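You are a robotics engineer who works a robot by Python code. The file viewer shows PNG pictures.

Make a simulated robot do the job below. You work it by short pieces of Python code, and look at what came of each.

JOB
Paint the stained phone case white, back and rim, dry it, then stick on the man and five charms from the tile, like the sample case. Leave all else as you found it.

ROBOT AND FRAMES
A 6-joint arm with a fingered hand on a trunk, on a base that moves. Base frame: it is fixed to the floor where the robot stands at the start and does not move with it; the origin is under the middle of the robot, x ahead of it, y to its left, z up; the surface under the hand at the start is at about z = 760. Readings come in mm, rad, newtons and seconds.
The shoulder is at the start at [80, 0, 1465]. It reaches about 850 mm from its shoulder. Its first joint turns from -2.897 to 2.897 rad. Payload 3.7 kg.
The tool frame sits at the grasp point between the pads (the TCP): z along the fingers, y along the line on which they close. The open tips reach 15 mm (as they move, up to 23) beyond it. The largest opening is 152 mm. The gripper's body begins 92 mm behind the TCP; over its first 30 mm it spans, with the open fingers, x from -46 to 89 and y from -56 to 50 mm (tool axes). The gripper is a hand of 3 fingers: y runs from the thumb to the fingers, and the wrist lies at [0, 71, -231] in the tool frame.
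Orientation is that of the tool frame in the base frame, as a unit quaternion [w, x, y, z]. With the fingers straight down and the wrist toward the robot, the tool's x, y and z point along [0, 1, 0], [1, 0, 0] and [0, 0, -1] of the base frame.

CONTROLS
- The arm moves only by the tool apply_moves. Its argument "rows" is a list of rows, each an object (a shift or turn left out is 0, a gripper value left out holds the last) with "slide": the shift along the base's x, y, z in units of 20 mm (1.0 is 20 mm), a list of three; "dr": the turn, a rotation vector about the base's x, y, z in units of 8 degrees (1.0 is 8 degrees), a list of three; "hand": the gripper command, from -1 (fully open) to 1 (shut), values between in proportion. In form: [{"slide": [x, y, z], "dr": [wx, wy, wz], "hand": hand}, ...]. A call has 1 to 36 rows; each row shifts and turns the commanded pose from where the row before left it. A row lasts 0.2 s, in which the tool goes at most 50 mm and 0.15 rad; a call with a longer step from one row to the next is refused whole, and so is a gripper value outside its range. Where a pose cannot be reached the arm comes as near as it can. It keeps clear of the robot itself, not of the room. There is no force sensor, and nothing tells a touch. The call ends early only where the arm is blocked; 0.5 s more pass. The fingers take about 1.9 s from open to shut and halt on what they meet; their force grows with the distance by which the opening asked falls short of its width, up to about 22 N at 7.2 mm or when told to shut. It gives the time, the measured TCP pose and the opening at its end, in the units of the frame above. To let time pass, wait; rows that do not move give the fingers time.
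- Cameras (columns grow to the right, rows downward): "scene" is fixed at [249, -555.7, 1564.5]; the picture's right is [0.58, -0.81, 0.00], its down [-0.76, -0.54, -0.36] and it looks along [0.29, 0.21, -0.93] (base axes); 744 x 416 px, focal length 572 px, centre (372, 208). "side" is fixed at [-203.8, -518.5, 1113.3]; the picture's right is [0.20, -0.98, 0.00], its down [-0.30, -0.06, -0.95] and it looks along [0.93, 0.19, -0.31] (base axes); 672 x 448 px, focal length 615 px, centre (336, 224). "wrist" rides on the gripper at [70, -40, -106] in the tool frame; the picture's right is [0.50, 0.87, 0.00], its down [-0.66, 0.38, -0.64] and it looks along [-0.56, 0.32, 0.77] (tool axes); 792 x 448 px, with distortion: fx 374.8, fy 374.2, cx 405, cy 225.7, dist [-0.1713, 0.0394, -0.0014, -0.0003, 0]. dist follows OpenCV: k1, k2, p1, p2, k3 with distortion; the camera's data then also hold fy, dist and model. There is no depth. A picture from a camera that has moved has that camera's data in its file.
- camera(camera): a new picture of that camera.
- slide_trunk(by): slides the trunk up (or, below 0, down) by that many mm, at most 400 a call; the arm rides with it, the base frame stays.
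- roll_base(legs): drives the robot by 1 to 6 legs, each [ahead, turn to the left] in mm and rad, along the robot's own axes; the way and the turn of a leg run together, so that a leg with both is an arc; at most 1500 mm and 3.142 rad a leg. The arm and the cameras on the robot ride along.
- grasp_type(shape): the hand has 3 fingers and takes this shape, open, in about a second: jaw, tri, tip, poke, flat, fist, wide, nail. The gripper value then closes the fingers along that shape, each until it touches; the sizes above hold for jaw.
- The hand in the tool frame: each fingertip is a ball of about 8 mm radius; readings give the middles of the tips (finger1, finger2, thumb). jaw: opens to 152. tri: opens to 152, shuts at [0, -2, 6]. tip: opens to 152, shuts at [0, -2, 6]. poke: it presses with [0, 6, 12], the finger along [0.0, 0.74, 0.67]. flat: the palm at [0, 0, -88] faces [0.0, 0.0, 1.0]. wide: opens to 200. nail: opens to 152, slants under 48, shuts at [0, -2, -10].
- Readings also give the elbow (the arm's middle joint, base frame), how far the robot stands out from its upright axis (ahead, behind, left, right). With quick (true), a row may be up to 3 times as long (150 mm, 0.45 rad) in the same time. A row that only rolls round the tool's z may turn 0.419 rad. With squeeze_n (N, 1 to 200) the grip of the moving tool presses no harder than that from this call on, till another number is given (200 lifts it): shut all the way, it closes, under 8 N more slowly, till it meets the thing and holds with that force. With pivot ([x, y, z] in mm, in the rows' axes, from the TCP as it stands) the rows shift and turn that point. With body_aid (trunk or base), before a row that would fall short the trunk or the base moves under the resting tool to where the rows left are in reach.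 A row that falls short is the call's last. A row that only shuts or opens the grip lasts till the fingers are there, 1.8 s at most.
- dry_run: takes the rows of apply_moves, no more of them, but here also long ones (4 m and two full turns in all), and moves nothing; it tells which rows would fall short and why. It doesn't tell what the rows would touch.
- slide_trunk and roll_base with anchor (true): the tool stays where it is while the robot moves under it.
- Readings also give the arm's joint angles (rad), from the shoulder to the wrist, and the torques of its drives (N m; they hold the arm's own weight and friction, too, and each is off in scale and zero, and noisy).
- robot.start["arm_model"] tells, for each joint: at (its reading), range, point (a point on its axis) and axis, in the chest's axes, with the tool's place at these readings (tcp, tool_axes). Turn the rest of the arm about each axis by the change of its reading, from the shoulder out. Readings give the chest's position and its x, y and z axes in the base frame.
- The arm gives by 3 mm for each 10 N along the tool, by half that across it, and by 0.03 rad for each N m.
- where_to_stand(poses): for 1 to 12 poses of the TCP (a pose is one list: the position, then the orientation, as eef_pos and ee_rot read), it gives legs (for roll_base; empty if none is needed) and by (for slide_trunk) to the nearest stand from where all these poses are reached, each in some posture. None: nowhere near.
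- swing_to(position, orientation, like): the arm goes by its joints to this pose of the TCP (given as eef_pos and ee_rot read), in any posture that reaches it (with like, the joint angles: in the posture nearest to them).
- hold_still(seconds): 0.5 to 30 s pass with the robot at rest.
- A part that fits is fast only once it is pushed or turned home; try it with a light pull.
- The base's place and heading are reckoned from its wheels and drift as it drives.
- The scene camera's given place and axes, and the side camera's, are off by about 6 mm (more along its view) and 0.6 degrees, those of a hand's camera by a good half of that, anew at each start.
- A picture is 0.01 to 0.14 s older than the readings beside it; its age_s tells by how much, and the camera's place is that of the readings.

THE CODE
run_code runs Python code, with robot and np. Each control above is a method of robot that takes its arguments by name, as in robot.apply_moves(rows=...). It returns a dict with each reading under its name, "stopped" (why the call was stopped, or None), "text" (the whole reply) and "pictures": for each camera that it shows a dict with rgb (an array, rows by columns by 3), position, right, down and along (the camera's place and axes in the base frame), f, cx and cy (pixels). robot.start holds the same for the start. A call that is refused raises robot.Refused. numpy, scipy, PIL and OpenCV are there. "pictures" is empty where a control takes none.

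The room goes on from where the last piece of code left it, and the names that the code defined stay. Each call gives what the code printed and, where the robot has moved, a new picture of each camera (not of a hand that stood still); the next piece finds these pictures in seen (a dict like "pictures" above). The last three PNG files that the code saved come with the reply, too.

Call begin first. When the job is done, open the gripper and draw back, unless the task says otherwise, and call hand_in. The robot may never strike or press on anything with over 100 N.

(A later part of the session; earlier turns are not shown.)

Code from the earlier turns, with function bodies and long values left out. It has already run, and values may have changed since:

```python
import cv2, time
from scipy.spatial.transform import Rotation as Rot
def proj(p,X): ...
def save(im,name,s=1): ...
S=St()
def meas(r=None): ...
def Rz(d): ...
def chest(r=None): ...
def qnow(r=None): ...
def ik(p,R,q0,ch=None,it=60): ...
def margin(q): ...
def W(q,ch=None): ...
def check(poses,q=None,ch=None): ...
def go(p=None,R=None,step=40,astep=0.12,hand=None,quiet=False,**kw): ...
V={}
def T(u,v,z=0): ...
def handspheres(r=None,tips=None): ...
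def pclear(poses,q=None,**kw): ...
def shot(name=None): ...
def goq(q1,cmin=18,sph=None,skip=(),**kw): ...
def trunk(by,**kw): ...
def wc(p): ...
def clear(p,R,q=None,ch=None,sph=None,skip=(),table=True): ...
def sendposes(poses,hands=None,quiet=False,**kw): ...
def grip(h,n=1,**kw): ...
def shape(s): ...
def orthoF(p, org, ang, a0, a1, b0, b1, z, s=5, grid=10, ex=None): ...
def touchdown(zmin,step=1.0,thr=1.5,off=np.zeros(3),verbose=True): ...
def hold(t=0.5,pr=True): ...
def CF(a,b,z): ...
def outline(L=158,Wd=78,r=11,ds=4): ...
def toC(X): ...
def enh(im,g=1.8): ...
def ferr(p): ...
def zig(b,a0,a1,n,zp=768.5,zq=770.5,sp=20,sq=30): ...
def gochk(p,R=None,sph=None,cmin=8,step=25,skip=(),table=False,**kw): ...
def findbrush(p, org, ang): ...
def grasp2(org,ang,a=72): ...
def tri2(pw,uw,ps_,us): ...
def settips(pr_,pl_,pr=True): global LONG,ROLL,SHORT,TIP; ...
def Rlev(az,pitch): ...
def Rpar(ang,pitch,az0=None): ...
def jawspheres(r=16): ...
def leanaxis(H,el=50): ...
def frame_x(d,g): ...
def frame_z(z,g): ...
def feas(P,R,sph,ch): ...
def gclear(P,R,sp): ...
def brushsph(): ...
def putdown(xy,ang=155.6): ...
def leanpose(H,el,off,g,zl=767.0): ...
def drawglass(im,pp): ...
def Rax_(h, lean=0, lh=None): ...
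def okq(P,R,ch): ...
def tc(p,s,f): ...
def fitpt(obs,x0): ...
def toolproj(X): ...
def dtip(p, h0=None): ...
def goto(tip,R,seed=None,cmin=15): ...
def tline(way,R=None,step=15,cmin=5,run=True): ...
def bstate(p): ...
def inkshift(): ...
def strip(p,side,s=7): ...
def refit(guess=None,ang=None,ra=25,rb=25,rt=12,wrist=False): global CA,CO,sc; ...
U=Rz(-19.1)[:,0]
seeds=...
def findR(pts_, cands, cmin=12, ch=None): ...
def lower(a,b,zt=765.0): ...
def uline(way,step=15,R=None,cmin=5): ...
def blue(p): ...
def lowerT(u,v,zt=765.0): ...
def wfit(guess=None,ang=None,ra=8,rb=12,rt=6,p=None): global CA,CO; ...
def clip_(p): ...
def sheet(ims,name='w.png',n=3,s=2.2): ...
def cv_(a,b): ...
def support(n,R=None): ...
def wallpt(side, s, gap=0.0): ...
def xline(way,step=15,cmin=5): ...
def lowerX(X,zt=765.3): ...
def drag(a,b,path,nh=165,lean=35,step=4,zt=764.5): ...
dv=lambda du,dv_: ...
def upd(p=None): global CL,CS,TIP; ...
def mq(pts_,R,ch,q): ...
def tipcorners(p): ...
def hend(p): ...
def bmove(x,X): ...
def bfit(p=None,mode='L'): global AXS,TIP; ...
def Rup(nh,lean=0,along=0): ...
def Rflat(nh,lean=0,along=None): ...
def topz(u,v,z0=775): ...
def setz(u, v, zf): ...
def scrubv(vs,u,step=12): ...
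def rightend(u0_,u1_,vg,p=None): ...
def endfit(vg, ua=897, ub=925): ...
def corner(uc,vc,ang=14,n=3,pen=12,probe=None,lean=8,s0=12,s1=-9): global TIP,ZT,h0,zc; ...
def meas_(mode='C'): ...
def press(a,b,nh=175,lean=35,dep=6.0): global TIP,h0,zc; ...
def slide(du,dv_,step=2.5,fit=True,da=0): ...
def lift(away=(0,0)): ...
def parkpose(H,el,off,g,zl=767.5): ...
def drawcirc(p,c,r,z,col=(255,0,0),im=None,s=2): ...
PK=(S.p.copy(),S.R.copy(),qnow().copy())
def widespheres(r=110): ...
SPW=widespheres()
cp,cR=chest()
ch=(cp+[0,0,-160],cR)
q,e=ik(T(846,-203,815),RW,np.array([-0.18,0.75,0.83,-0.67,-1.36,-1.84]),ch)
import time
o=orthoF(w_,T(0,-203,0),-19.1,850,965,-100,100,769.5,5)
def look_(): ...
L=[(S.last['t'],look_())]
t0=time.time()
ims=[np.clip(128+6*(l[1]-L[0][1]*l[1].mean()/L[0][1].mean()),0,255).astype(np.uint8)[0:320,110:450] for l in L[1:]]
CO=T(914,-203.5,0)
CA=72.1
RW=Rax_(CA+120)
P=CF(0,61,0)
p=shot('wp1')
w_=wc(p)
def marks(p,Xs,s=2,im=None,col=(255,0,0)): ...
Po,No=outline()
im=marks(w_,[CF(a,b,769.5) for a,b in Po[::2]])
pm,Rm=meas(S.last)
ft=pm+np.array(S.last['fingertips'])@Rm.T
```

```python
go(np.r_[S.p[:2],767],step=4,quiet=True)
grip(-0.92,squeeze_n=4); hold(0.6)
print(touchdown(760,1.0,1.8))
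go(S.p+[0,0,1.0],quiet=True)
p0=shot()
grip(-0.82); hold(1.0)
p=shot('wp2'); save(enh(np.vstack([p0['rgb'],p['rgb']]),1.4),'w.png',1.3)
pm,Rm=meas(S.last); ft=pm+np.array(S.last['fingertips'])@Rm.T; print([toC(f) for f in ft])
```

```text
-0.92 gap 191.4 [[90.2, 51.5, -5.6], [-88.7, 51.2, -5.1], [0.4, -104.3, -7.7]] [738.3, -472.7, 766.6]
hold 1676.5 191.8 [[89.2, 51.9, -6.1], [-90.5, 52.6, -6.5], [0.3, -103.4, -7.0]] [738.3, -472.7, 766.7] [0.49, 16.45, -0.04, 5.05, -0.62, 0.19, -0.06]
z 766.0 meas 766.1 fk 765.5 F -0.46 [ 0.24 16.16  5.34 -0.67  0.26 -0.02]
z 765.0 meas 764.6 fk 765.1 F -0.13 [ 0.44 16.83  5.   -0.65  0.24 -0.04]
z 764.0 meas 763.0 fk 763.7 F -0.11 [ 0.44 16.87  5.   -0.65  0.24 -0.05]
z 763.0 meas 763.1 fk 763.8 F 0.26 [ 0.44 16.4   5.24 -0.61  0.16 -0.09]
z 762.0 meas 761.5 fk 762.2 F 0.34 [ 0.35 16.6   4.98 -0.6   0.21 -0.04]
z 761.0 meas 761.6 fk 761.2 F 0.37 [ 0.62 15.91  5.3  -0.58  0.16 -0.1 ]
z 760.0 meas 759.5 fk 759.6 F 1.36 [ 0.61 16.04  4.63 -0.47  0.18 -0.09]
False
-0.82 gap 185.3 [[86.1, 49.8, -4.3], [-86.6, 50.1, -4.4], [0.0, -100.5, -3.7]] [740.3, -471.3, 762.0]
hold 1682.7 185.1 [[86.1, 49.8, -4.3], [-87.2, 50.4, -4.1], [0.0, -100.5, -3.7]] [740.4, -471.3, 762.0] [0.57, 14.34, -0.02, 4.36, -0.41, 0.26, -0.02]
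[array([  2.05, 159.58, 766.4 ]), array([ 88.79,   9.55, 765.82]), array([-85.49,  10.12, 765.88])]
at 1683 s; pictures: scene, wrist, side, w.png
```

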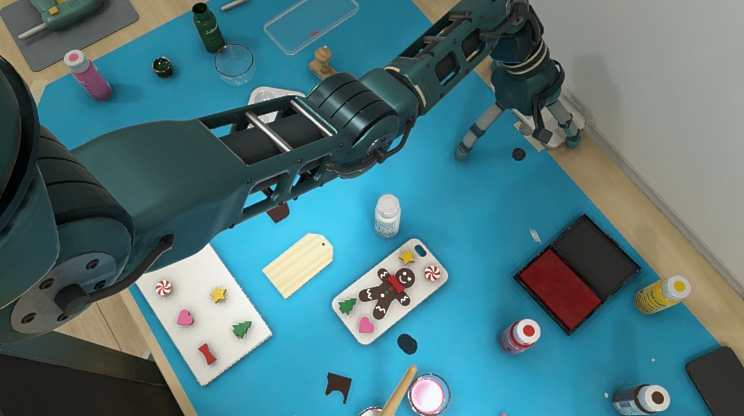

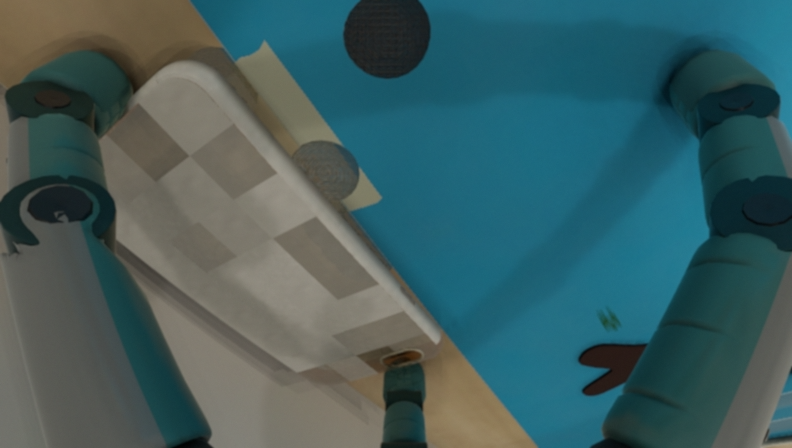

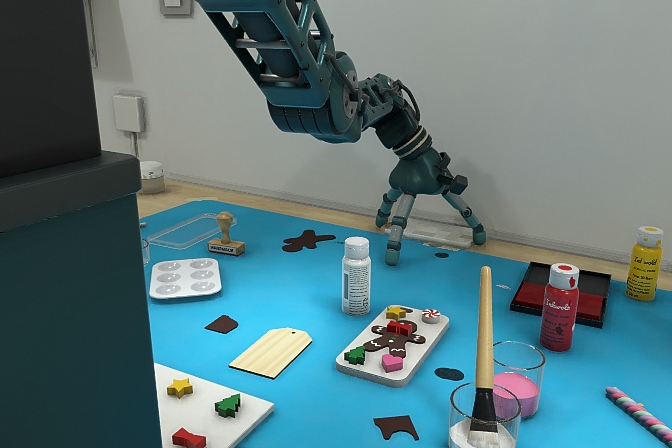

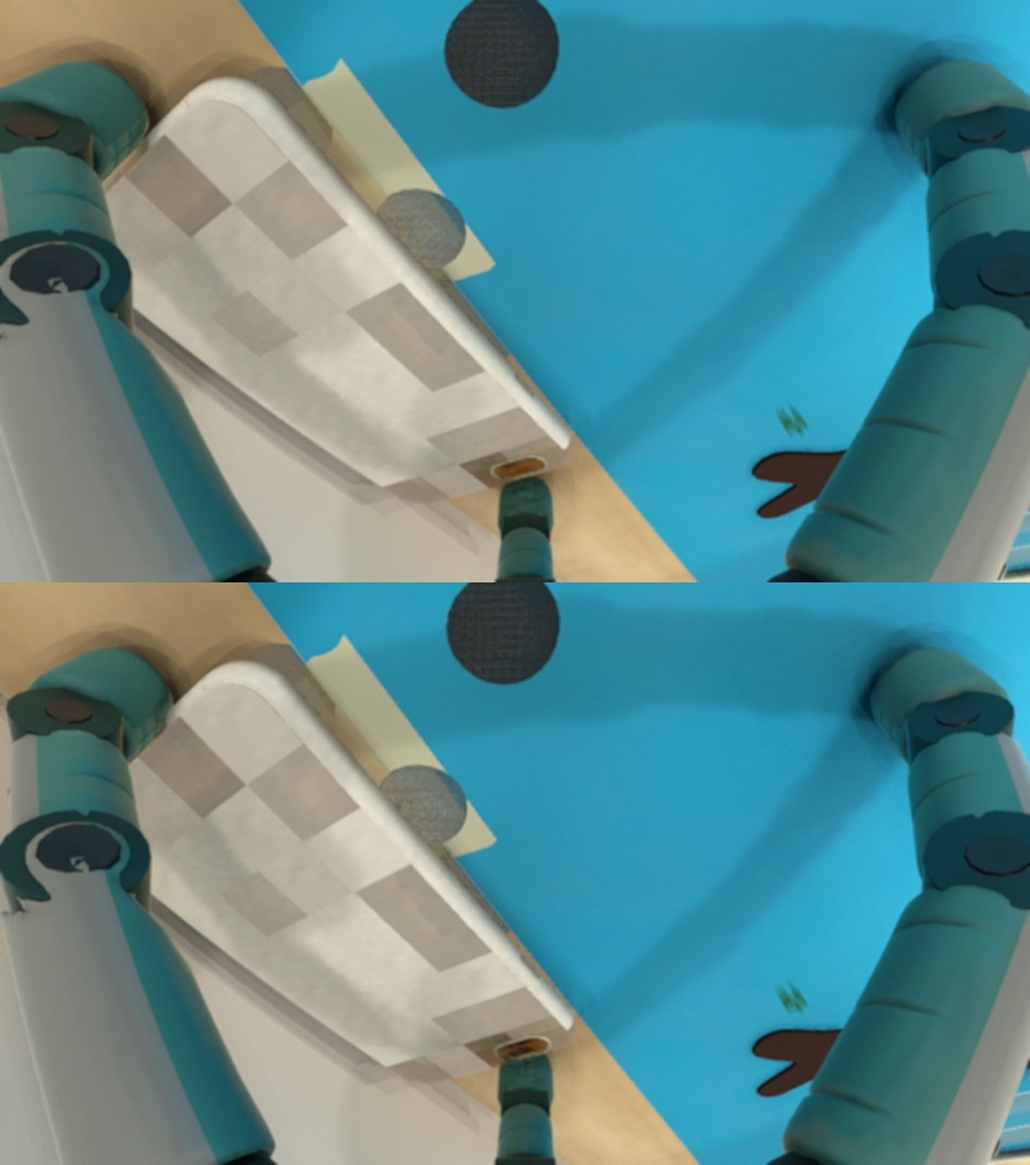

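```python
go(S.p+[0,0,1.5],quiet=True)
grip(-0.75,squeeze_n=6); hold(1.0)
p0=shot()
go(S.p+[0,0,7],step=3.5,quiet=True); hold(0.6)
p=shot('wp3'); save(enh(np.vstack([p0['rgb'],p['rgb']]),1.4),'w.png',1.3)
pm,Rm=meas(S.last); ft=pm+np.array(S.last['fingertips'])@Rm.T; print([toC(f) for f in ft])
```

```text
-0.75 gap 184.4 [[84.8, 48.8, -2.8], [-87.2, 50.4, -4.1], [-0.2, -99.5, -3.8]] [738.4, -472.5, 764.5]
hold 1684.8 184.6 [[83.5, 48.3, -3.3], [-87.2, 50.4, -4.1], [-0.2, -99.5, -3.8]] [738.5, -472.6, 764.4] [0.61, 14.42, 0.02, 4.5, -0.56, 0.18, -0.08]
hold 1686.3 182.3 [[77.9, 45.4, 0.7], [-86.2, 49.7, -4.2], [-0.2, -99.5, -3.8]] [738.7, -472.1, 768.3] [0.5, 16.41, -0.06, 5.02, -0.63, 0.22, -0.05]
[array([  0.82, 151.66, 767.86]), array([ 86.51,  11.62, 772.06]), array([-85.7 ,  11.62, 772.26])]
at 1686 s; pictures: scene, wrist, side, w.png
```

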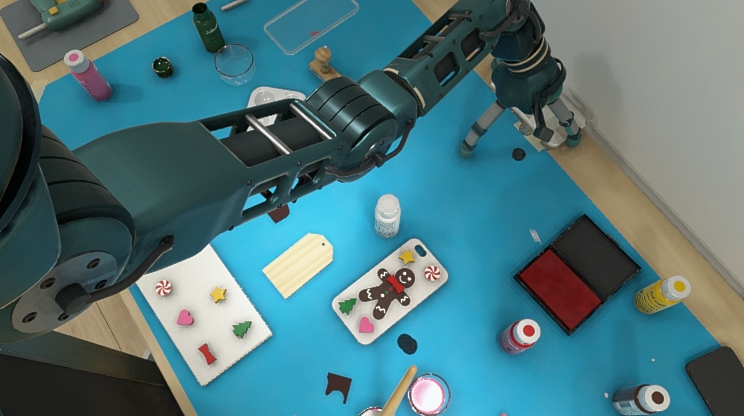

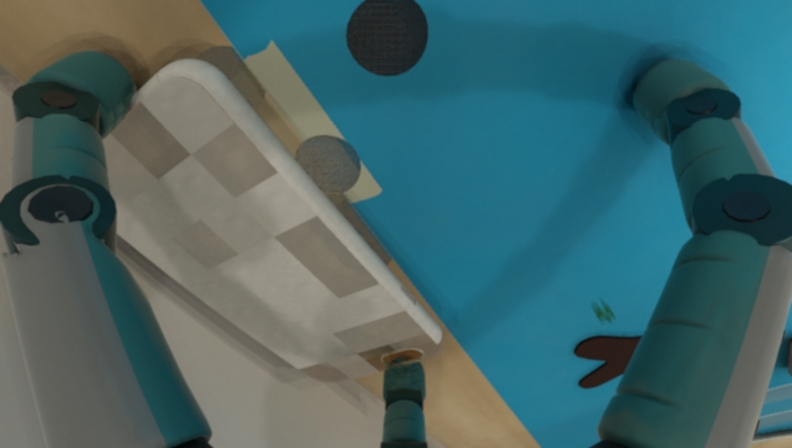

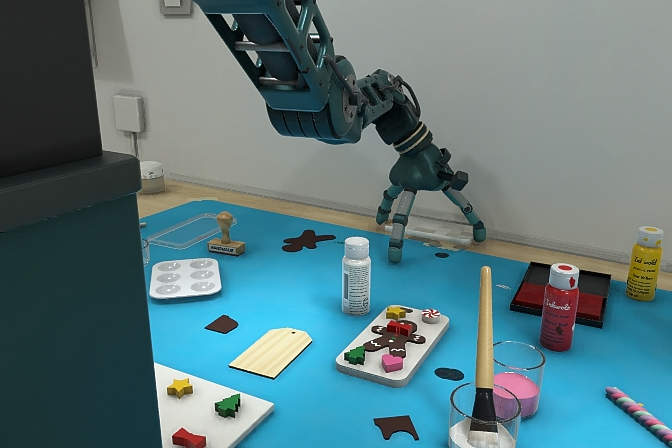

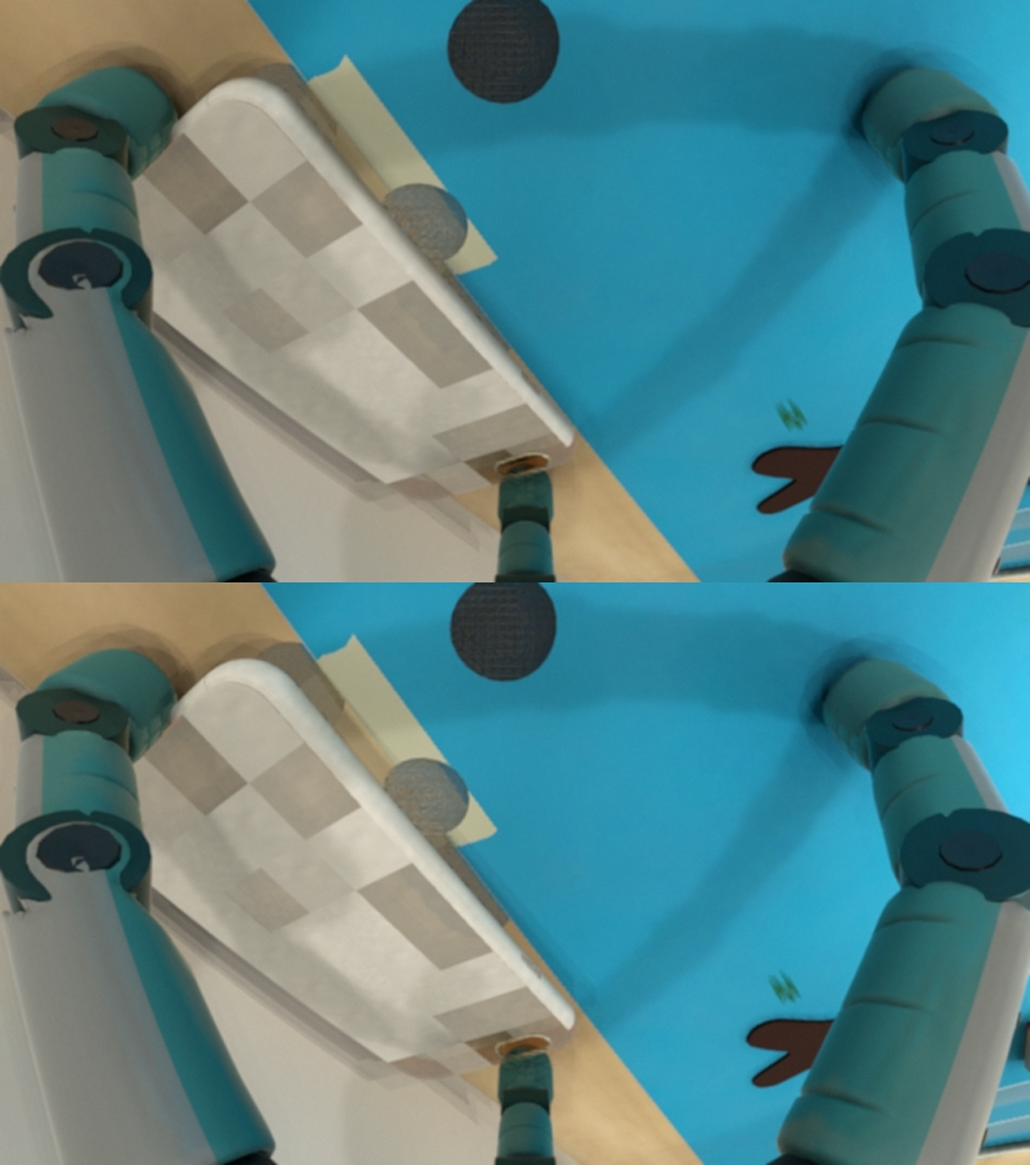

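```python
go(S.p+[0,0,8],step=4,quiet=True); hold(0.6)
off=S.R.T@(CO-np.r_[S.p[:2],0]); z=S.p[2]; R0=S.R.copy(); C0=CO.copy()
def carry(C1,th,n=10):
    ps=[]; C0=np.r_[(S.p+S.R@off)[:2],0]; R0=S.R.copy()
    for s in np.linspace(0,1,n+1)[1:]:
        R=Rz(th*s)@R0; ps.append((C0+(C1-C0)*s-R@off+[0,0,S.p[2]],R))
    ok,i=check(ps); c=pclear(ps,sph=SPW,table=False); print(ok,i,c); assert ok and c[0]>8
    sendposes(ps,quiet=True)
carry(T(860,-203,0),0,5)
p0=shot()
carry(T(810,-203,0),38,12); hold(0.5)
p=shot('wp4'); save(enh(np.vstack([p0['rgb'],p['rgb']]),1.4),'w.png',1.3); print(qnow())
```

```text
hold 1687.8 182.1 [[77.9, 45.4, 0.7], [-86.2, 49.7, -4.2], [-0.2, -99.5, -3.8]] [738.0, -473.2, 776.7] [0.51, 16.67, -0.06, 5.2, -0.62, 0.23, -0.05]
True (0.4618864222233978, array([-0.2 ,  0.55,  1.27, -0.65, -1.55, -1.99])) (41.8, 'wall', 14)
True (0.25414508974290406, array([-0.05,  0.32,  1.65, -0.27, -1.32, -2.75])) (44.5, 'samp3', 0)
hold 1692.7 182.2 [[77.9, 45.4, 0.7], [-86.2, 49.7, -4.2], [-0.2, -99.5, -3.8]] [641.6, -479.3, 776.3] [0.36, 11.89, -0.08, 5.32, -0.32, 0.58, -0.04]
[-0.05  0.32  1.65 -0.27 -1.32 -2.75]
at 1693 s; pictures: scene, wrist, side, w.png
```

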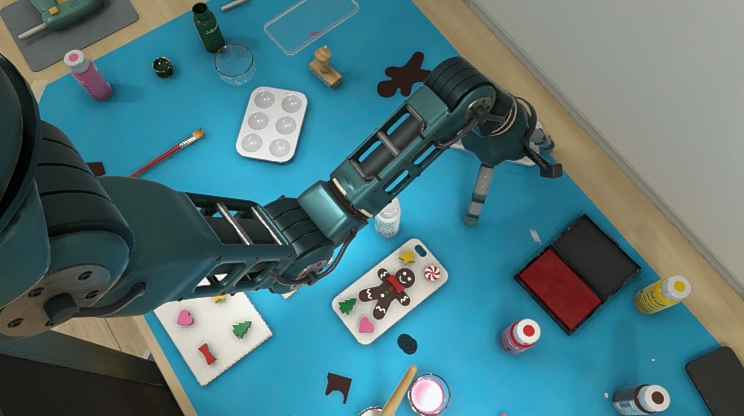

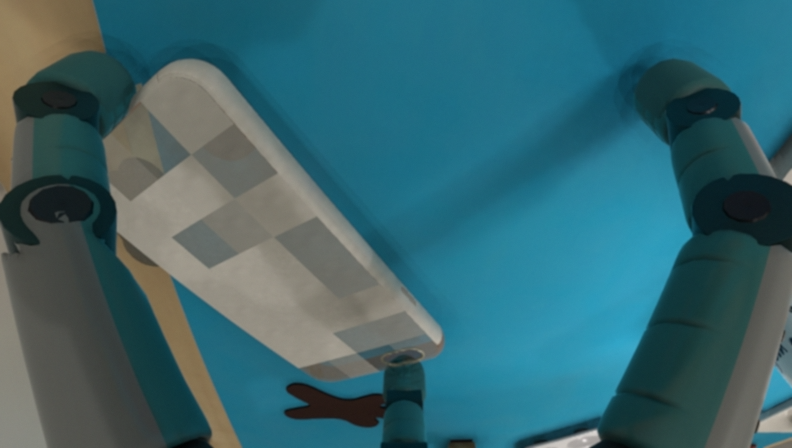

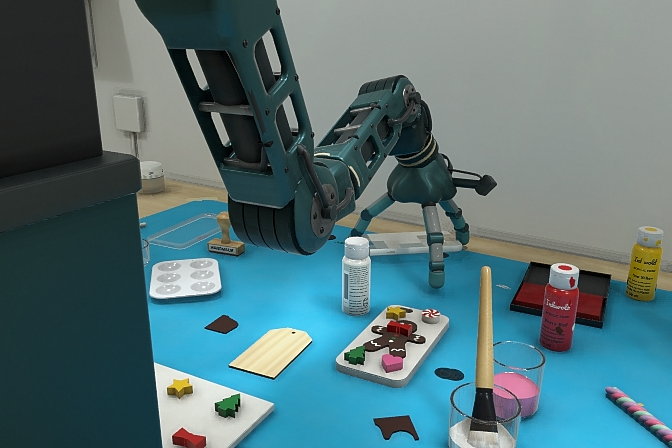

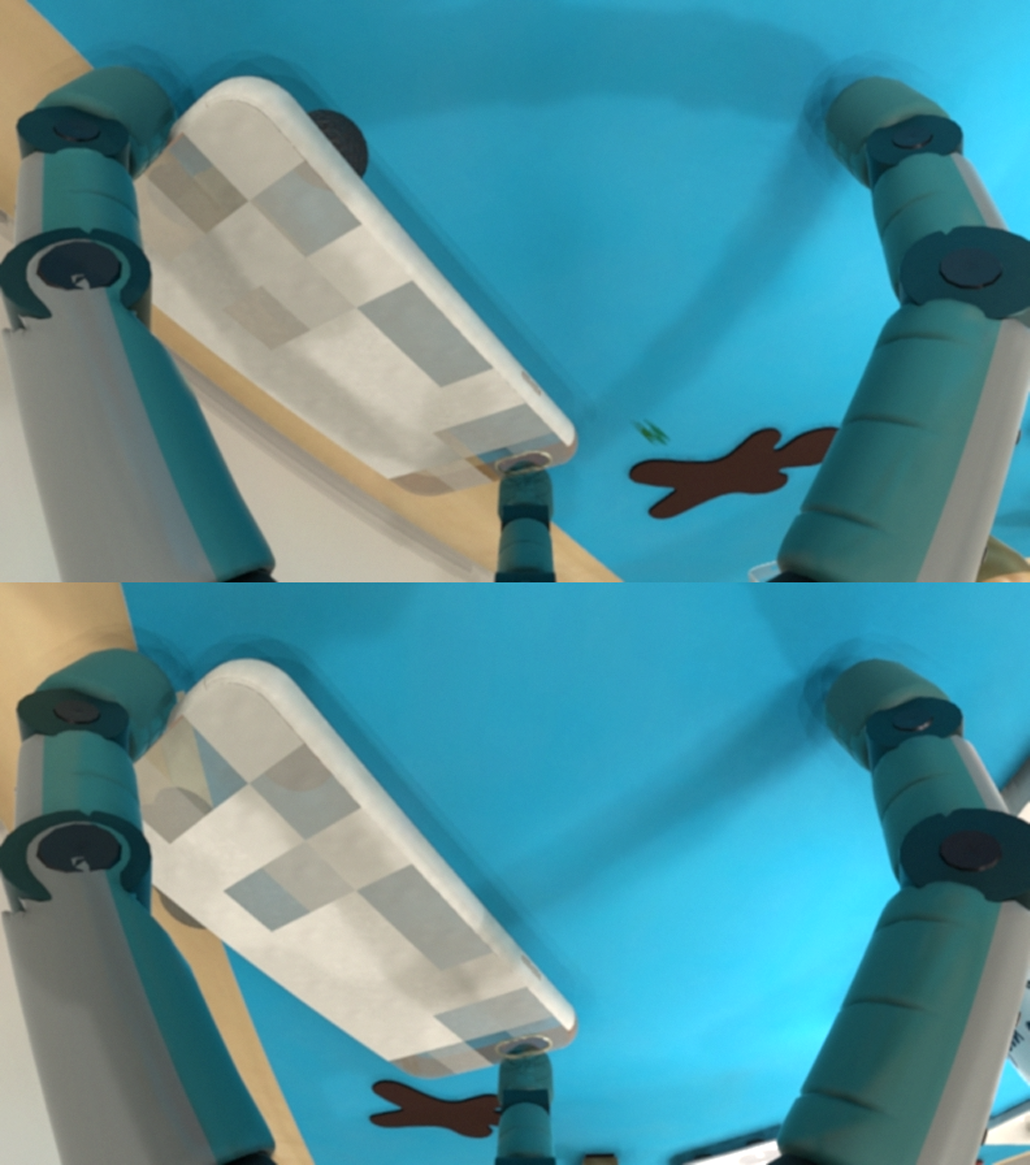

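```python
carry(T(790,-203,0),0,3)
CO=T(790,-203,0); CA=110.1
Rt=Rot.from_rotvec(np.radians(1.5)*Rz(CA)[:,0]).as_matrix()
piv=np.r_[CF(0,10,0)[:2],S.p[2]+4]
go(piv+Rt@(S.p-piv),Rt@S.R,quiet=True)
go(np.r_[S.p[:2],768],step=4,quiet=True); print(touchdown(762.5,1.0,1.5))
grip(-1); hold(0.8)
go(S.p+[0,0,55],step=12,quiet=True)
p=shot('wp5'); wfit(p=p)
cp,cR=chest()
for nm,dh,side in (('th',0,1),('f1',120,1),('f2',240,1),('th',180,-1),('f1',300,-1),('f2',60,-1)):
  for dz in (0,50):
    ch=(cp+[0,0,dz],cR); got=[]
    for s_ in [qnow()]+seeds:
        P=CF(0,55*side,762); q,e=ik(P,Rax_(CA+dh),s_,ch)
        if e<1e-3 and margin(q)>0.08 and not any(np.abs(q-g).max()<0.1 for g in got):
            got.append(q); qq=q; ok=0; cm=clear(P,Rax_(CA+dh),q,ch=ch,sph=SPW,table=False)
            for s in np.linspace(0,1,6)[1:]:
                th=CA+(160.9-CA)*s; Cc=CO+(T(825,-203,0)-CO)*s+Rz(th)@[0,55*side,765]; q2,e2=ik(Cc,Rax_(th+dh),qq,ch)
                if e2>1e-3 or margin(q2)<0.08: break
                ok=s; qq=q2; cm=min(cm,clear(Cc,Rax_(th+dh),qq,ch=ch,sph=SPW,table=False))
            print(nm,dh,dz,q,'done',ok,qq,cm)
```

```text
True (0.2487053232405696, array([-0.06,  0.26,  1.73, -0.27, -1.35, -2.75])) (26.3, 'samp3', 0)
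z 767.0 meas 766.7 fk 767.4 F -0.07 [ 0.47 11.21  5.46 -0.33  0.55 -0.07]
z 766.0 meas 766.9 fk 765.8 F 0.46 [ 0.5  10.84  5.36 -0.3   0.53 -0.05]
z 765.0 meas 766.7 fk 765.5 F 1.09 [ 0.53 10.67  5.1  -0.3   0.45 -0.04]
z 764.0 meas 766.2 fk 764.9 F 3.20 [ 0.51 10.36  4.3  -0.18  0.32  0.04]
True
-1 gap 199.0 [[95.1, 56.6, -10.2], [-94.9, 54.1, -7.4], [-0.1, -108.2, -11.3]] [622.4, -471.2, 762.7]
hold 1700.4 199.9 [[94.9, 54.7, -9.3], [-93.7, 54.2, -8.8], [-0.1, -108.2, -11.3]] [622.5, -471.1, 762.8] [0.48, 11.05, -0.07, 5.28, -0.3, 0.53, -0.07]
case uv [ 790.18 -204.13] 109.6
f1 120 0 [-0.06  0.27  1.67 -0.29 -1.3  -2.72] done 0 [-0.06  0.27  1.67 -0.29 -1.3  -2.72] (30.1, 'samp3', 0)
f1 120 50 [-0.06  0.25  1.51 -0.31 -1.12 -2.66] done 0.2 [-0.01  0.28  1.48 -0.15 -1.07 -2.91] (30.1, 'samp3', 0)
f2 240 50 [ 0.15  0.52  1.07  0.68 -1.78  1.34] done 0.4 [ 0.15  0.79  0.57  0.55 -1.79  0.92] (30.1, 'samp3', 7)
th 180 0 [-0.05  0.57  1.17  0.42 -1.18  2.46] done 1.0 [-0.04  0.77  0.8   0.7  -1.55  1.6 ] (-0.8, 'wall', 25)
th 180 50 [-0.05  0.58  0.96  0.47 -1.    2.37] done 1.0 [-0.04  0.91  0.3   0.74 -1.28  1.36] (-0.8, 'wall', 25)
f2 60 0 [-0.26  0.87  0.59 -0.69 -1.55 -1.42] done 1.0 [-0.26  0.57  1.17 -0.5  -1.25 -2.32] (20.7, 'wall', 14)
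at 1702 s; pictures: scene, wrist, side
```

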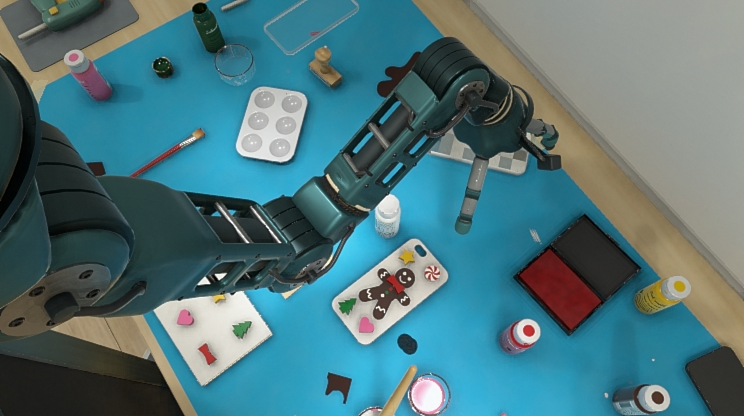

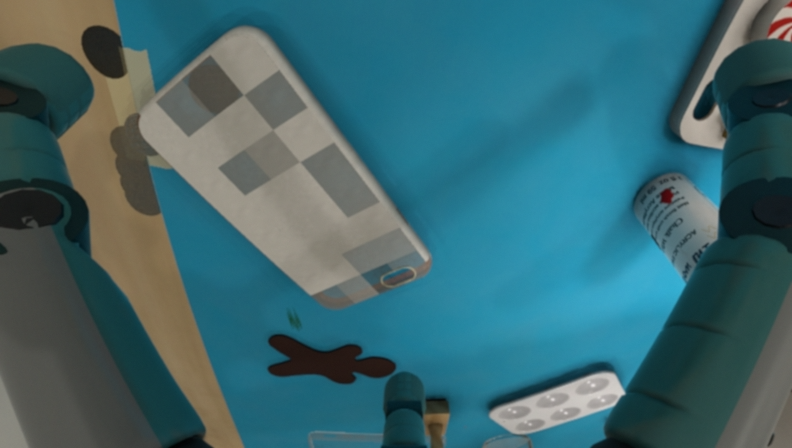

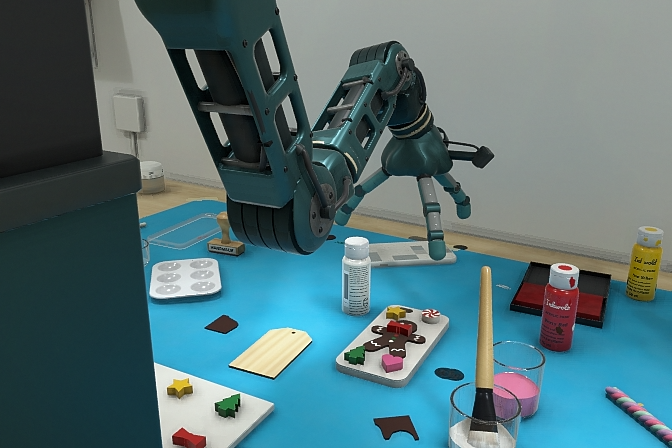

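```python
def jawsph(r): return handspheres(tips=[[r*.866,r*.5,6],[-r*.866,r*.5,6],[0,-r,6]])
SPJ=jawsph(74)
for dh,side in ((0,-1),(180,1)):
  for dz in (-60,-30,0,30):
   for aoff in (0,15):
    ch=(cp+[0,0,dz],cR); got=[]
    for s_ in [qnow()]+seeds:
        P=CF(aoff,16*side,774); q,e=ik(P,Rax_(CA+dh),s_,ch)
        if e<1e-3 and margin(q)>0.08 and not any(np.abs(q-g).max()<0.1 for g in got):
            got.append(q); qq=q; ok=0; cm=clear(P,Rax_(CA+dh),q,ch=ch,sph=SPJ,table=False)
            for s in np.linspace(0,1,6)[1:]:
                th=CA+(160.9-CA)*s; Cc=CO+(T(860,-203,0)-CO)*s+Rz(th)@[aoff,16*side,778]; q2,e2=ik(Cc,Rax_(th+dh),qq,ch)
                if e2>1e-3 or margin(q2)<0.08: break
                ok=s; qq=q2; cm=min(cm,clear(Cc,Rax_(th+dh),qq,ch=ch,sph=SPJ,table=False))
            print(dh,dz,aoff,q,'done',ok,qq,cm)
```

```text
180 -60 0 [ 0.05  0.45  1.67  0.44 -1.55  2.54] done 1.0 [ 0.09  0.95  0.71  0.7  -1.7   1.56] (-16.0, 'wall', 25)
180 -60 15 [ 0.02  0.42  1.71  0.43 -1.56  2.57] done 1.0 [ 0.1   0.86  0.88  0.71 -1.77  1.61] (-1.0, 'wall', 25)
180 -30 0 [ 0.05  0.42  1.6   0.44 -1.47  2.49] done 1.0 [ 0.09  0.97  0.54  0.69 -1.59  1.46] (-16.0, 'wall', 25)
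180 -30 15 [ 0.02  0.39  1.64  0.43 -1.47  2.52] done 1.0 [ 0.1   0.87  0.77  0.7  -1.68  1.54] (-1.0, 'wall', 25)
180 0 0 [ 0.05  0.39  1.52  0.45 -1.37  2.45] done 0.8 [ 0.1   0.8   0.79  0.7  -1.53  1.64] (-6.2, 'wall', 25)
180 0 15 [ 0.02  0.36  1.56  0.43 -1.38  2.48] done 1.0 [ 0.1   0.9   0.59  0.69 -1.57  1.44] (-1.0, 'wall', 25)
180 30 0 [ 0.05  0.38  1.43  0.46 -1.28  2.4 ] done 0.8 [ 0.1   0.84  0.59  0.71 -1.41  1.54] (-6.2, 'wall', 25)
180 30 15 [ 0.02  0.35  1.47  0.45 -1.28  2.43] done 0.8 [ 0.09  0.74  0.79  0.7  -1.49  1.61] (8.5, 'wall', 25)
at 1702 s; pictures: none, as the robot has not moved
```

```python
for dh,side in ((60,1),):
  for dz in (-30,0,30):
   for aoff in (0,15):
    ch=(cp+[0,0,dz],cR); got=[]
    for s_ in [qnow()]+seeds:
        P=CF(aoff,16*side,774); q,e=ik(P,Rax_(CA+dh),s_,ch)
        if e<1e-3 and margin(q)>0.08 and not any(np.abs(q-g).max()<0.1 for g in got):
            got.append(q); qq=q; ok=0; cm=clear(P,Rax_(CA+dh),q,ch=ch,sph=SPJ,table=False)
            for s in np.linspace(0,1,6)[1:]:
                th=CA+(160.9-CA)*s; Cc=CO+(T(865,-195,0)-CO)*s+Rz(th)@[aoff,16*side,778]; q2,e2=ik(Cc,Rax_(th+dh),qq,ch)
                if e2>1e-3 or margin(q2)<0.08: break
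                ok=s; qq=q2; cm=min(cm,clear(Cc,Rax_(th+dh),qq,ch=ch,sph=SPJ,table=False))
            print(dh,dz,aoff,q,'done',ok,qq,cm)
print(qnow())
```

```text
60 -30 0 [-0.2   0.58  1.32 -0.73 -1.84 -1.75] done 1.0 [-0.12  0.69  1.12 -0.42 -1.25 -2.48] (11.9, 'wall', 14)
60 -30 15 [-0.23  0.55  1.36 -0.74 -1.88 -1.74] done 1.0 [-0.13  0.63  1.23 -0.42 -1.29 -2.5 ] (26.9, 'wall', 14)
60 0 0 [-0.2   0.56  1.23 -0.71 -1.77 -1.68] done 1.0 [-0.12  0.68  1.02 -0.44 -1.15 -2.43] (11.9, 'wall', 14)
60 0 15 [-0.23  0.54  1.27 -0.72 -1.8  -1.67] done 1.0 [-0.13  0.62  1.13 -0.43 -1.2  -2.45] (26.9, 'wall', 14)
60 30 0 [-0.2   0.56  1.12 -0.7  -1.68 -1.61] done 1.0 [-0.12  0.69  0.89 -0.46 -1.04 -2.37] (11.9, 'wall', 14)
60 30 15 [-0.23  0.53  1.16 -0.7  -1.72 -1.6 ] done 1.0 [-0.13  0.62  1.02 -0.45 -1.1  -2.4 ] (26.9, 'wall', 14)
[-0.06  0.32  1.82 -0.28 -1.51 -2.8 ]
at 1702 s; pictures: none, as the robot has not moved
```

```python
go(S.p+[0,0,25],quiet=True)
shape('jaw'); grip(-0.85); SPJ=jawsph(78)
RJ=Rax_(CA+60); P=CF(5,16,0)
q,e=ik(P+[0,0,815],RJ,np.array([-0.2,0.56,1.23,-0.71,-1.77,-1.68])); print(q,e); assert e<1e-3 and margin(q)>0.05
goq(q,sph=SPJ,quiet=True,cmin=12)
gochk(P+[0,0,792],RJ,sph=SPJ,step=12)
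p=shot('jp0'); wfit(p=p); P=CF(5,16,0); RJ=Rax_(CA+60)
gochk(P+[0,0,780],RJ,sph=SPJ,step=6)
pm,Rm=meas(S.last); ft=pm+np.array(S.last['fingertips'])@Rm.T; print([toC(f) for f in ft])
save(enh(shot()['rgb'],1.3),'w.png',1.5)
```

```text
jaw 152.1 [[73.9, 42.9, 5.9], [-74.2, 43.4, 6.5], [0.3, -84.7, 5.5]]
-0.85 gap 139.7 [[66.8, 37.4, 7.3], [-66.1, 38.3, 6.8], [0.0, -77.6, 5.9]] [622.0, -473.0, 842.5]
[-0.21  0.58  1.36 -0.74 -1.88 -1.77] 7.332349194732169e-07
case uv [ 788.12 -202.5 ] 109.6
[array([ 71.54,  54.53, 773.74]), array([  3.58, -61.43, 771.49]), array([-65.3 ,  55.8 , 772.97])]
at 1709 s; pictures: scene, wrist, side, w.png
```

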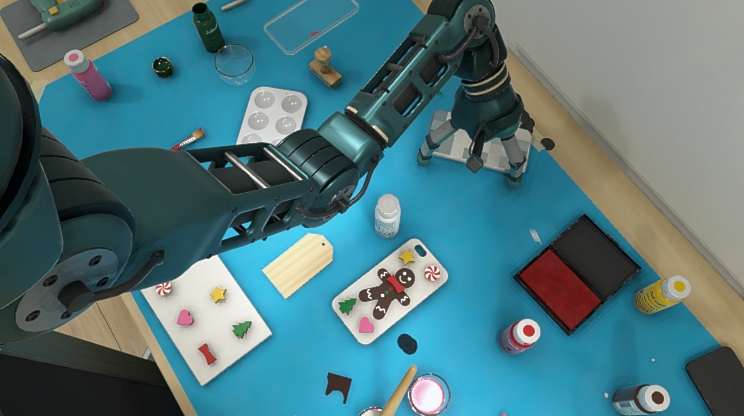

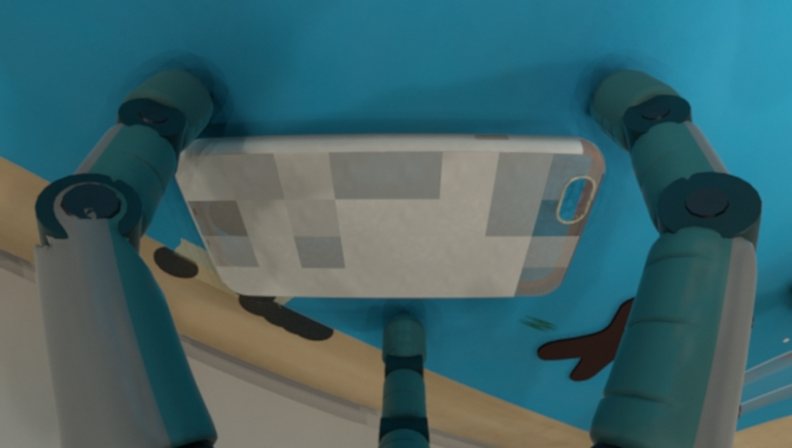

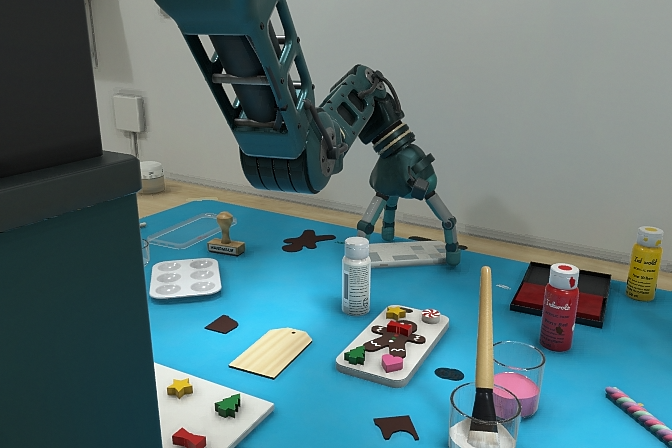

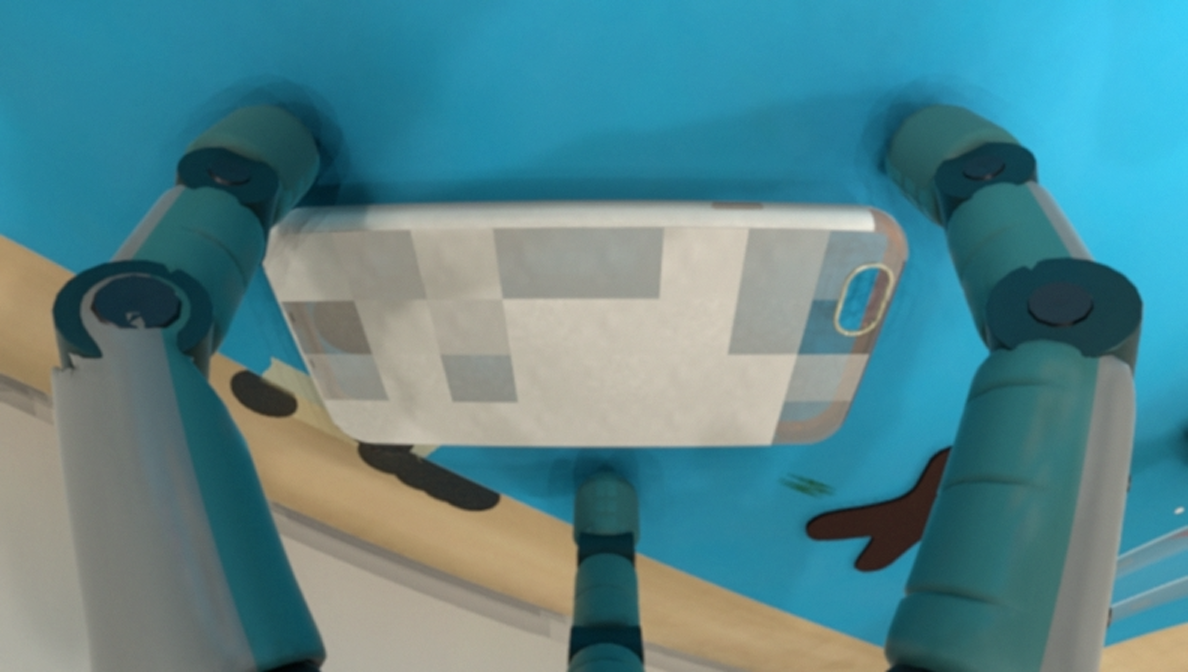

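```python
go(np.r_[S.p[:2],777],step=3,quiet=True); grip(-0.65,squeeze_n=4); hold(0.5,False)
print(touchdown(773,1.0,1.2)); go(S.p+[0,0,1.0],quiet=True); ZJ=S.p[2]
grip(-0.3); hold(1.0)
p0=shot(); wfit(p=p0)
go(S.p+[0,0,12],step=4,quiet=True); hold(0.5)
p=shot(); save(enh(np.vstack([p0['rgb'],p['rgb']]),1.4),'w.png',1.3)
```

```text
-0.65 gap 121.2 [[57.2, 33.0, 6.9], [-57.3, 32.9, 6.5], [0.2, -69.2, 7.7]] [660.8, -451.2, 775.3]
z 776.0 meas 775.4 fk 775.2 F 0.50 [ 0.5  13.6   4.72 -0.59  0.15 -0.04]
z 775.0 meas 774.9 fk 775.0 F 2.06 [ 0.8  13.62  4.29 -0.39  0.1  -0.05]
True
-0.3 gap 107.9 [[53.2, 31.0, 5.9], [-53.6, 30.2, 5.0], [0.0, -60.8, 5.9]] [661.2, -450.8, 775.7]
hold 1714.4 107.4 [[53.2, 31.0, 5.9], [-53.6, 30.2, 5.0], [0.0, -60.8, 5.9]] [661.1, -450.8, 775.6] [0.74, 12.95, -0.11, 4.28, -0.64, 0.14, -0.03]
case uv [ 788.89 -203.49] 110.0
hold 1715.8 106.9 [[53.2, 31.0, 5.9], [-53.6, 30.2, 5.0], [0.4, -60.8, 6.6]] [660.2, -450.4, 787.6] [0.51, 14.34, -0.05, 4.81, -0.64, 0.12, -0.07]
at 1716 s; pictures: scene, wrist, side, w.png
```

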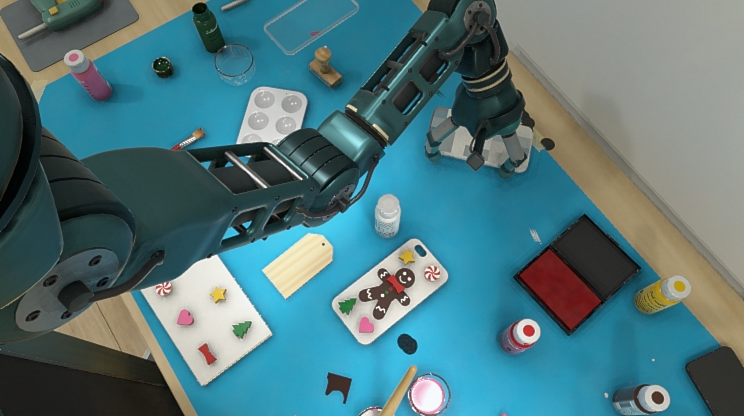

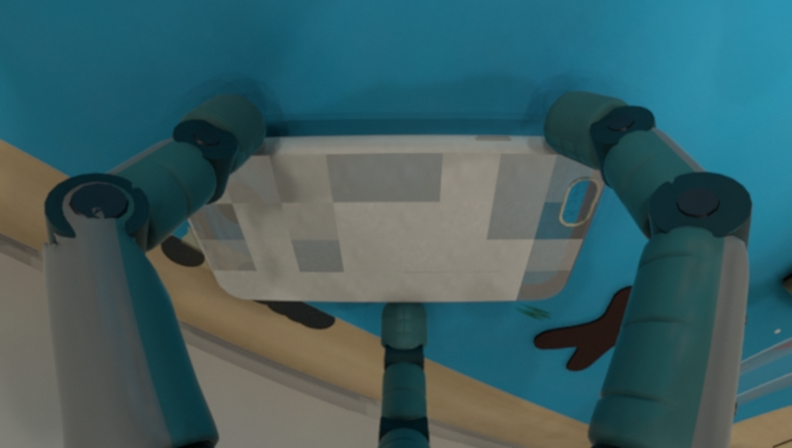

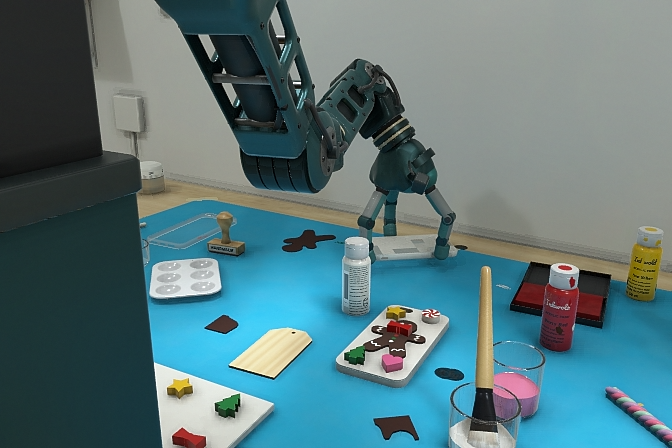

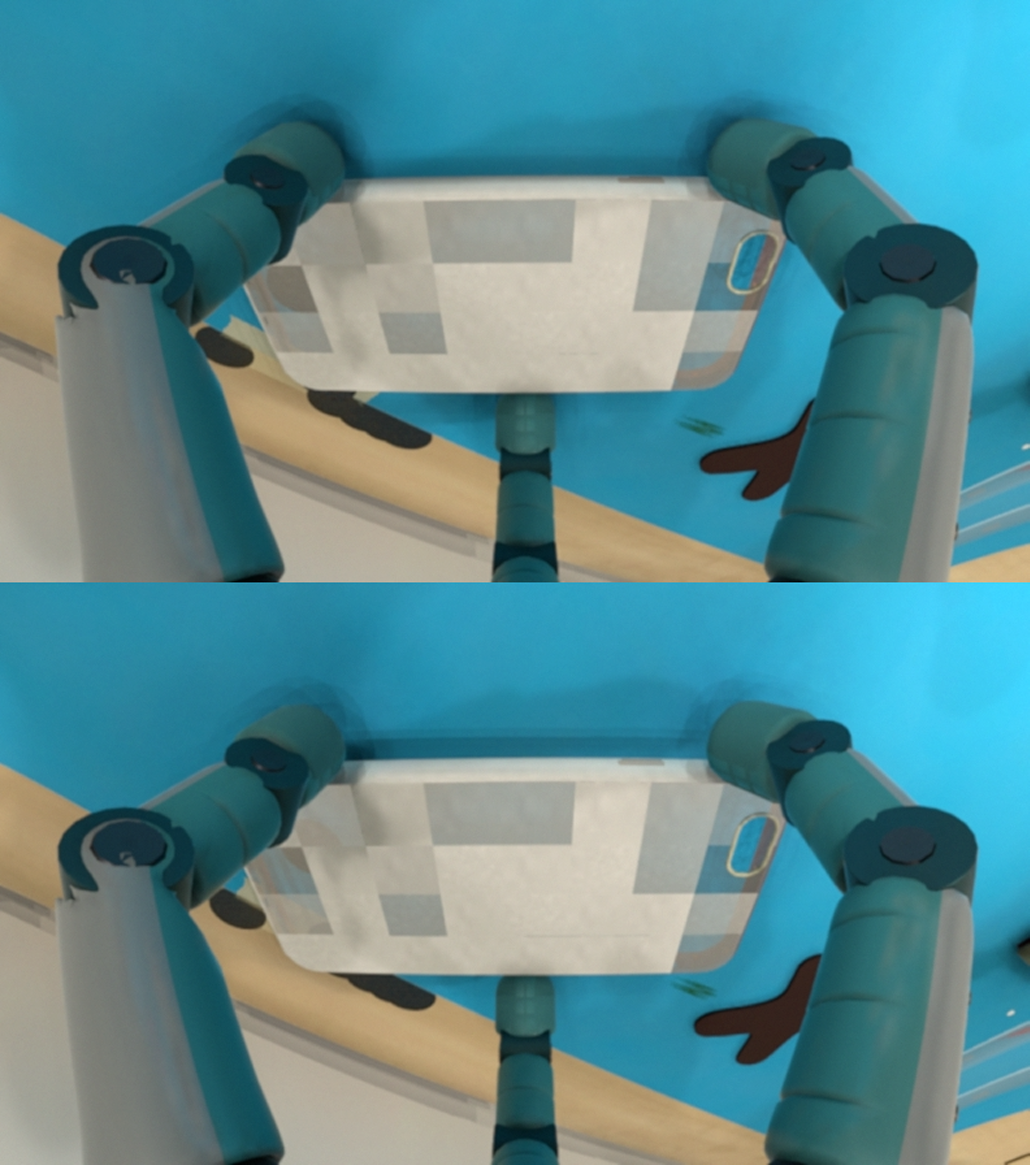

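```python
off=S.R.T@(CO-np.r_[S.p[:2],0]); SPW_=SPW; SPW=jawsph(68)
carry(T(825,-200,0),160.5-CA,12); carry(T(866,-200,0),0,5); SPW=SPW_
CO=T(866,-200,0); CA=160.5
go(np.r_[S.p[:2],ZJ+3],step=4,quiet=True); print(touchdown(ZJ-1,1.0,1.2))
grip(-0.7); hold(0.8)
gochk(S.p+[0,0,45]-5*U,sph=jawsph(72),step=10,cmin=5)
p=shot('jp1'); wfit(p=p); save(enh(p['rgb'],1.3),'w.png',1.5)
```

```text
True (0.23111906148701267, array([-0.13,  0.52,  1.36, -0.42, -1.32, -2.49])) (58.8, 'white', 27)
True (0.5186814712791068, array([-0.12,  0.66,  1.1 , -0.43, -1.21, -2.45])) (23.1, 'wall', 14)
z 778.0 meas 778.5 fk 778.0 F -0.67 [ 0.54 16.14  5.49 -0.46  0.55 -0.02]
z 777.0 meas 776.5 fk 777.1 F 0.02 [ 0.47 15.76  5.4  -0.47  0.54 -0.03]
z 776.0 meas 777.0 fk 775.6 F 0.19 [ 0.22 15.53  5.68 -0.43  0.43 -0.03]
z 775.0 meas 776.9 fk 775.9 F 1.16 [ 0.34 15.1   4.71 -0.43  0.64  0.04]
False
-0.7 gap 130.1 [[65.7, 37.7, 6.8], [-62.4, 36.3, 6.4], [0.0, -72.7, 5.4]] [741.8, -485.2, 774.8]
hold 1724.9 130.2 [[63.8, 36.9, 6.7], [-62.4, 36.3, 6.4], [0.0, -72.7, 5.4]] [742.0, -485.2, 774.9] [0.55, 15.86, -0.05, 5.32, -0.43, 0.47, -0.06]
case uv [ 864.6  -197.87] 160.3
at 1726 s; pictures: scene, wrist, side, w.png
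```

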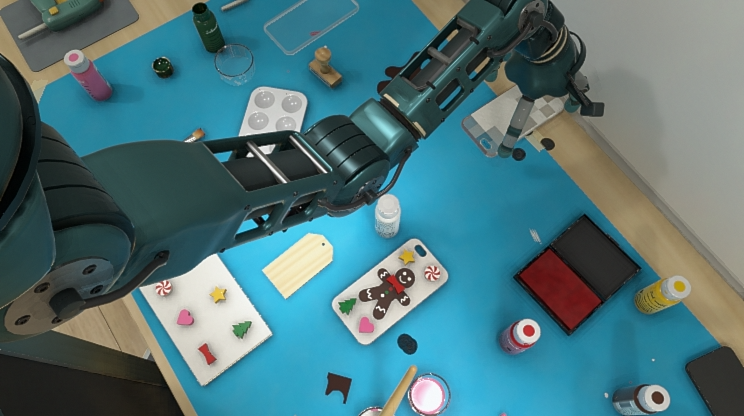

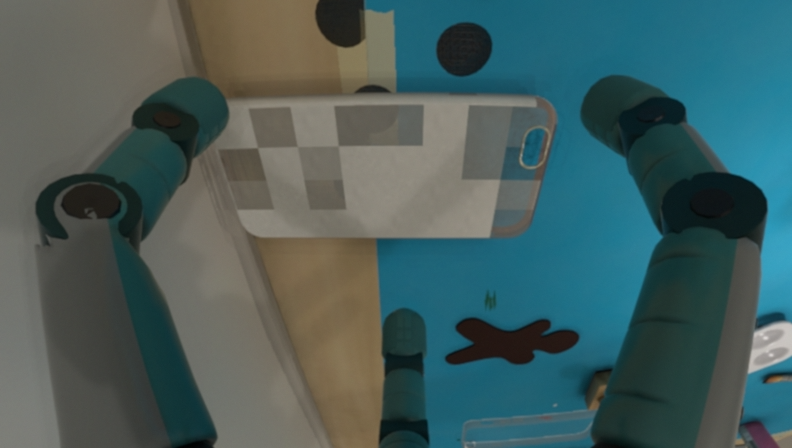

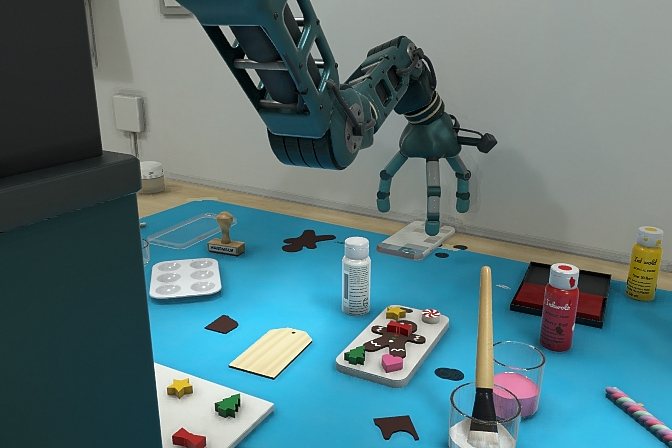

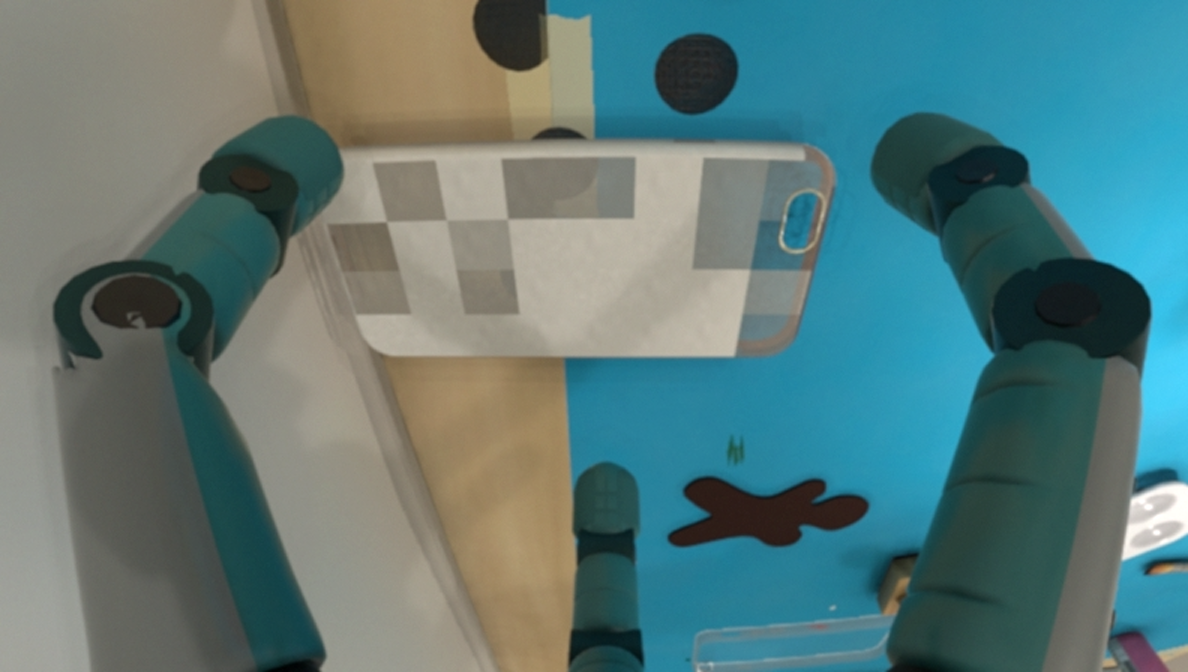

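```python
gochk(S.p-70*U+[0,0,30],sph=jawsph(72),step=20)
trunk(1412-chest()[0][2])
shape('tri'); grip(0.55); hold(0.4,False)
Pa=PK[0]-PK[1][:,2]*118
q,e=ik(Pa,PK[1],PK[2]); print(q,e,margin(q)); assert e<1e-3
goq(q,quiet=True,cmin=12); go(Pa,PK[1],quiet=True)
p=shot('pk4'); save(np.hstack([V['pk3']['rgb'][:260,280:520],p['rgb'][:260,280:520]]),'w.png',3)
```

```text
trunk [131.9, -296.5, 1412.9] [671.0, -461.4, 1007.4] None
tri 150.5 [[73.1, 42.2, 6.1], [-73.4, 42.4, 6.0], [0.6, -84.9, 6.2]]
0.55 gap 35.2 [[21.0, 12.6, 6.2], [-20.5, 11.5, 5.6], [-0.4, -26.2, 5.0]] [672.3, -462.5, 1008.7]
Traceback (most recent call last):
  File "code227", line 3, in <module>
    shape('tri'); grip(0.55); hold(0.4,False)
                              ~~~~^^^^^^^^^^^
  File "code38", line 4, in hold
    r=robot.hold_still(seconds=t); S.last=r
Refused: 0.4 is not a number from 0.5 to 30
at 1734 s; pictures: scene, wrist, side
```

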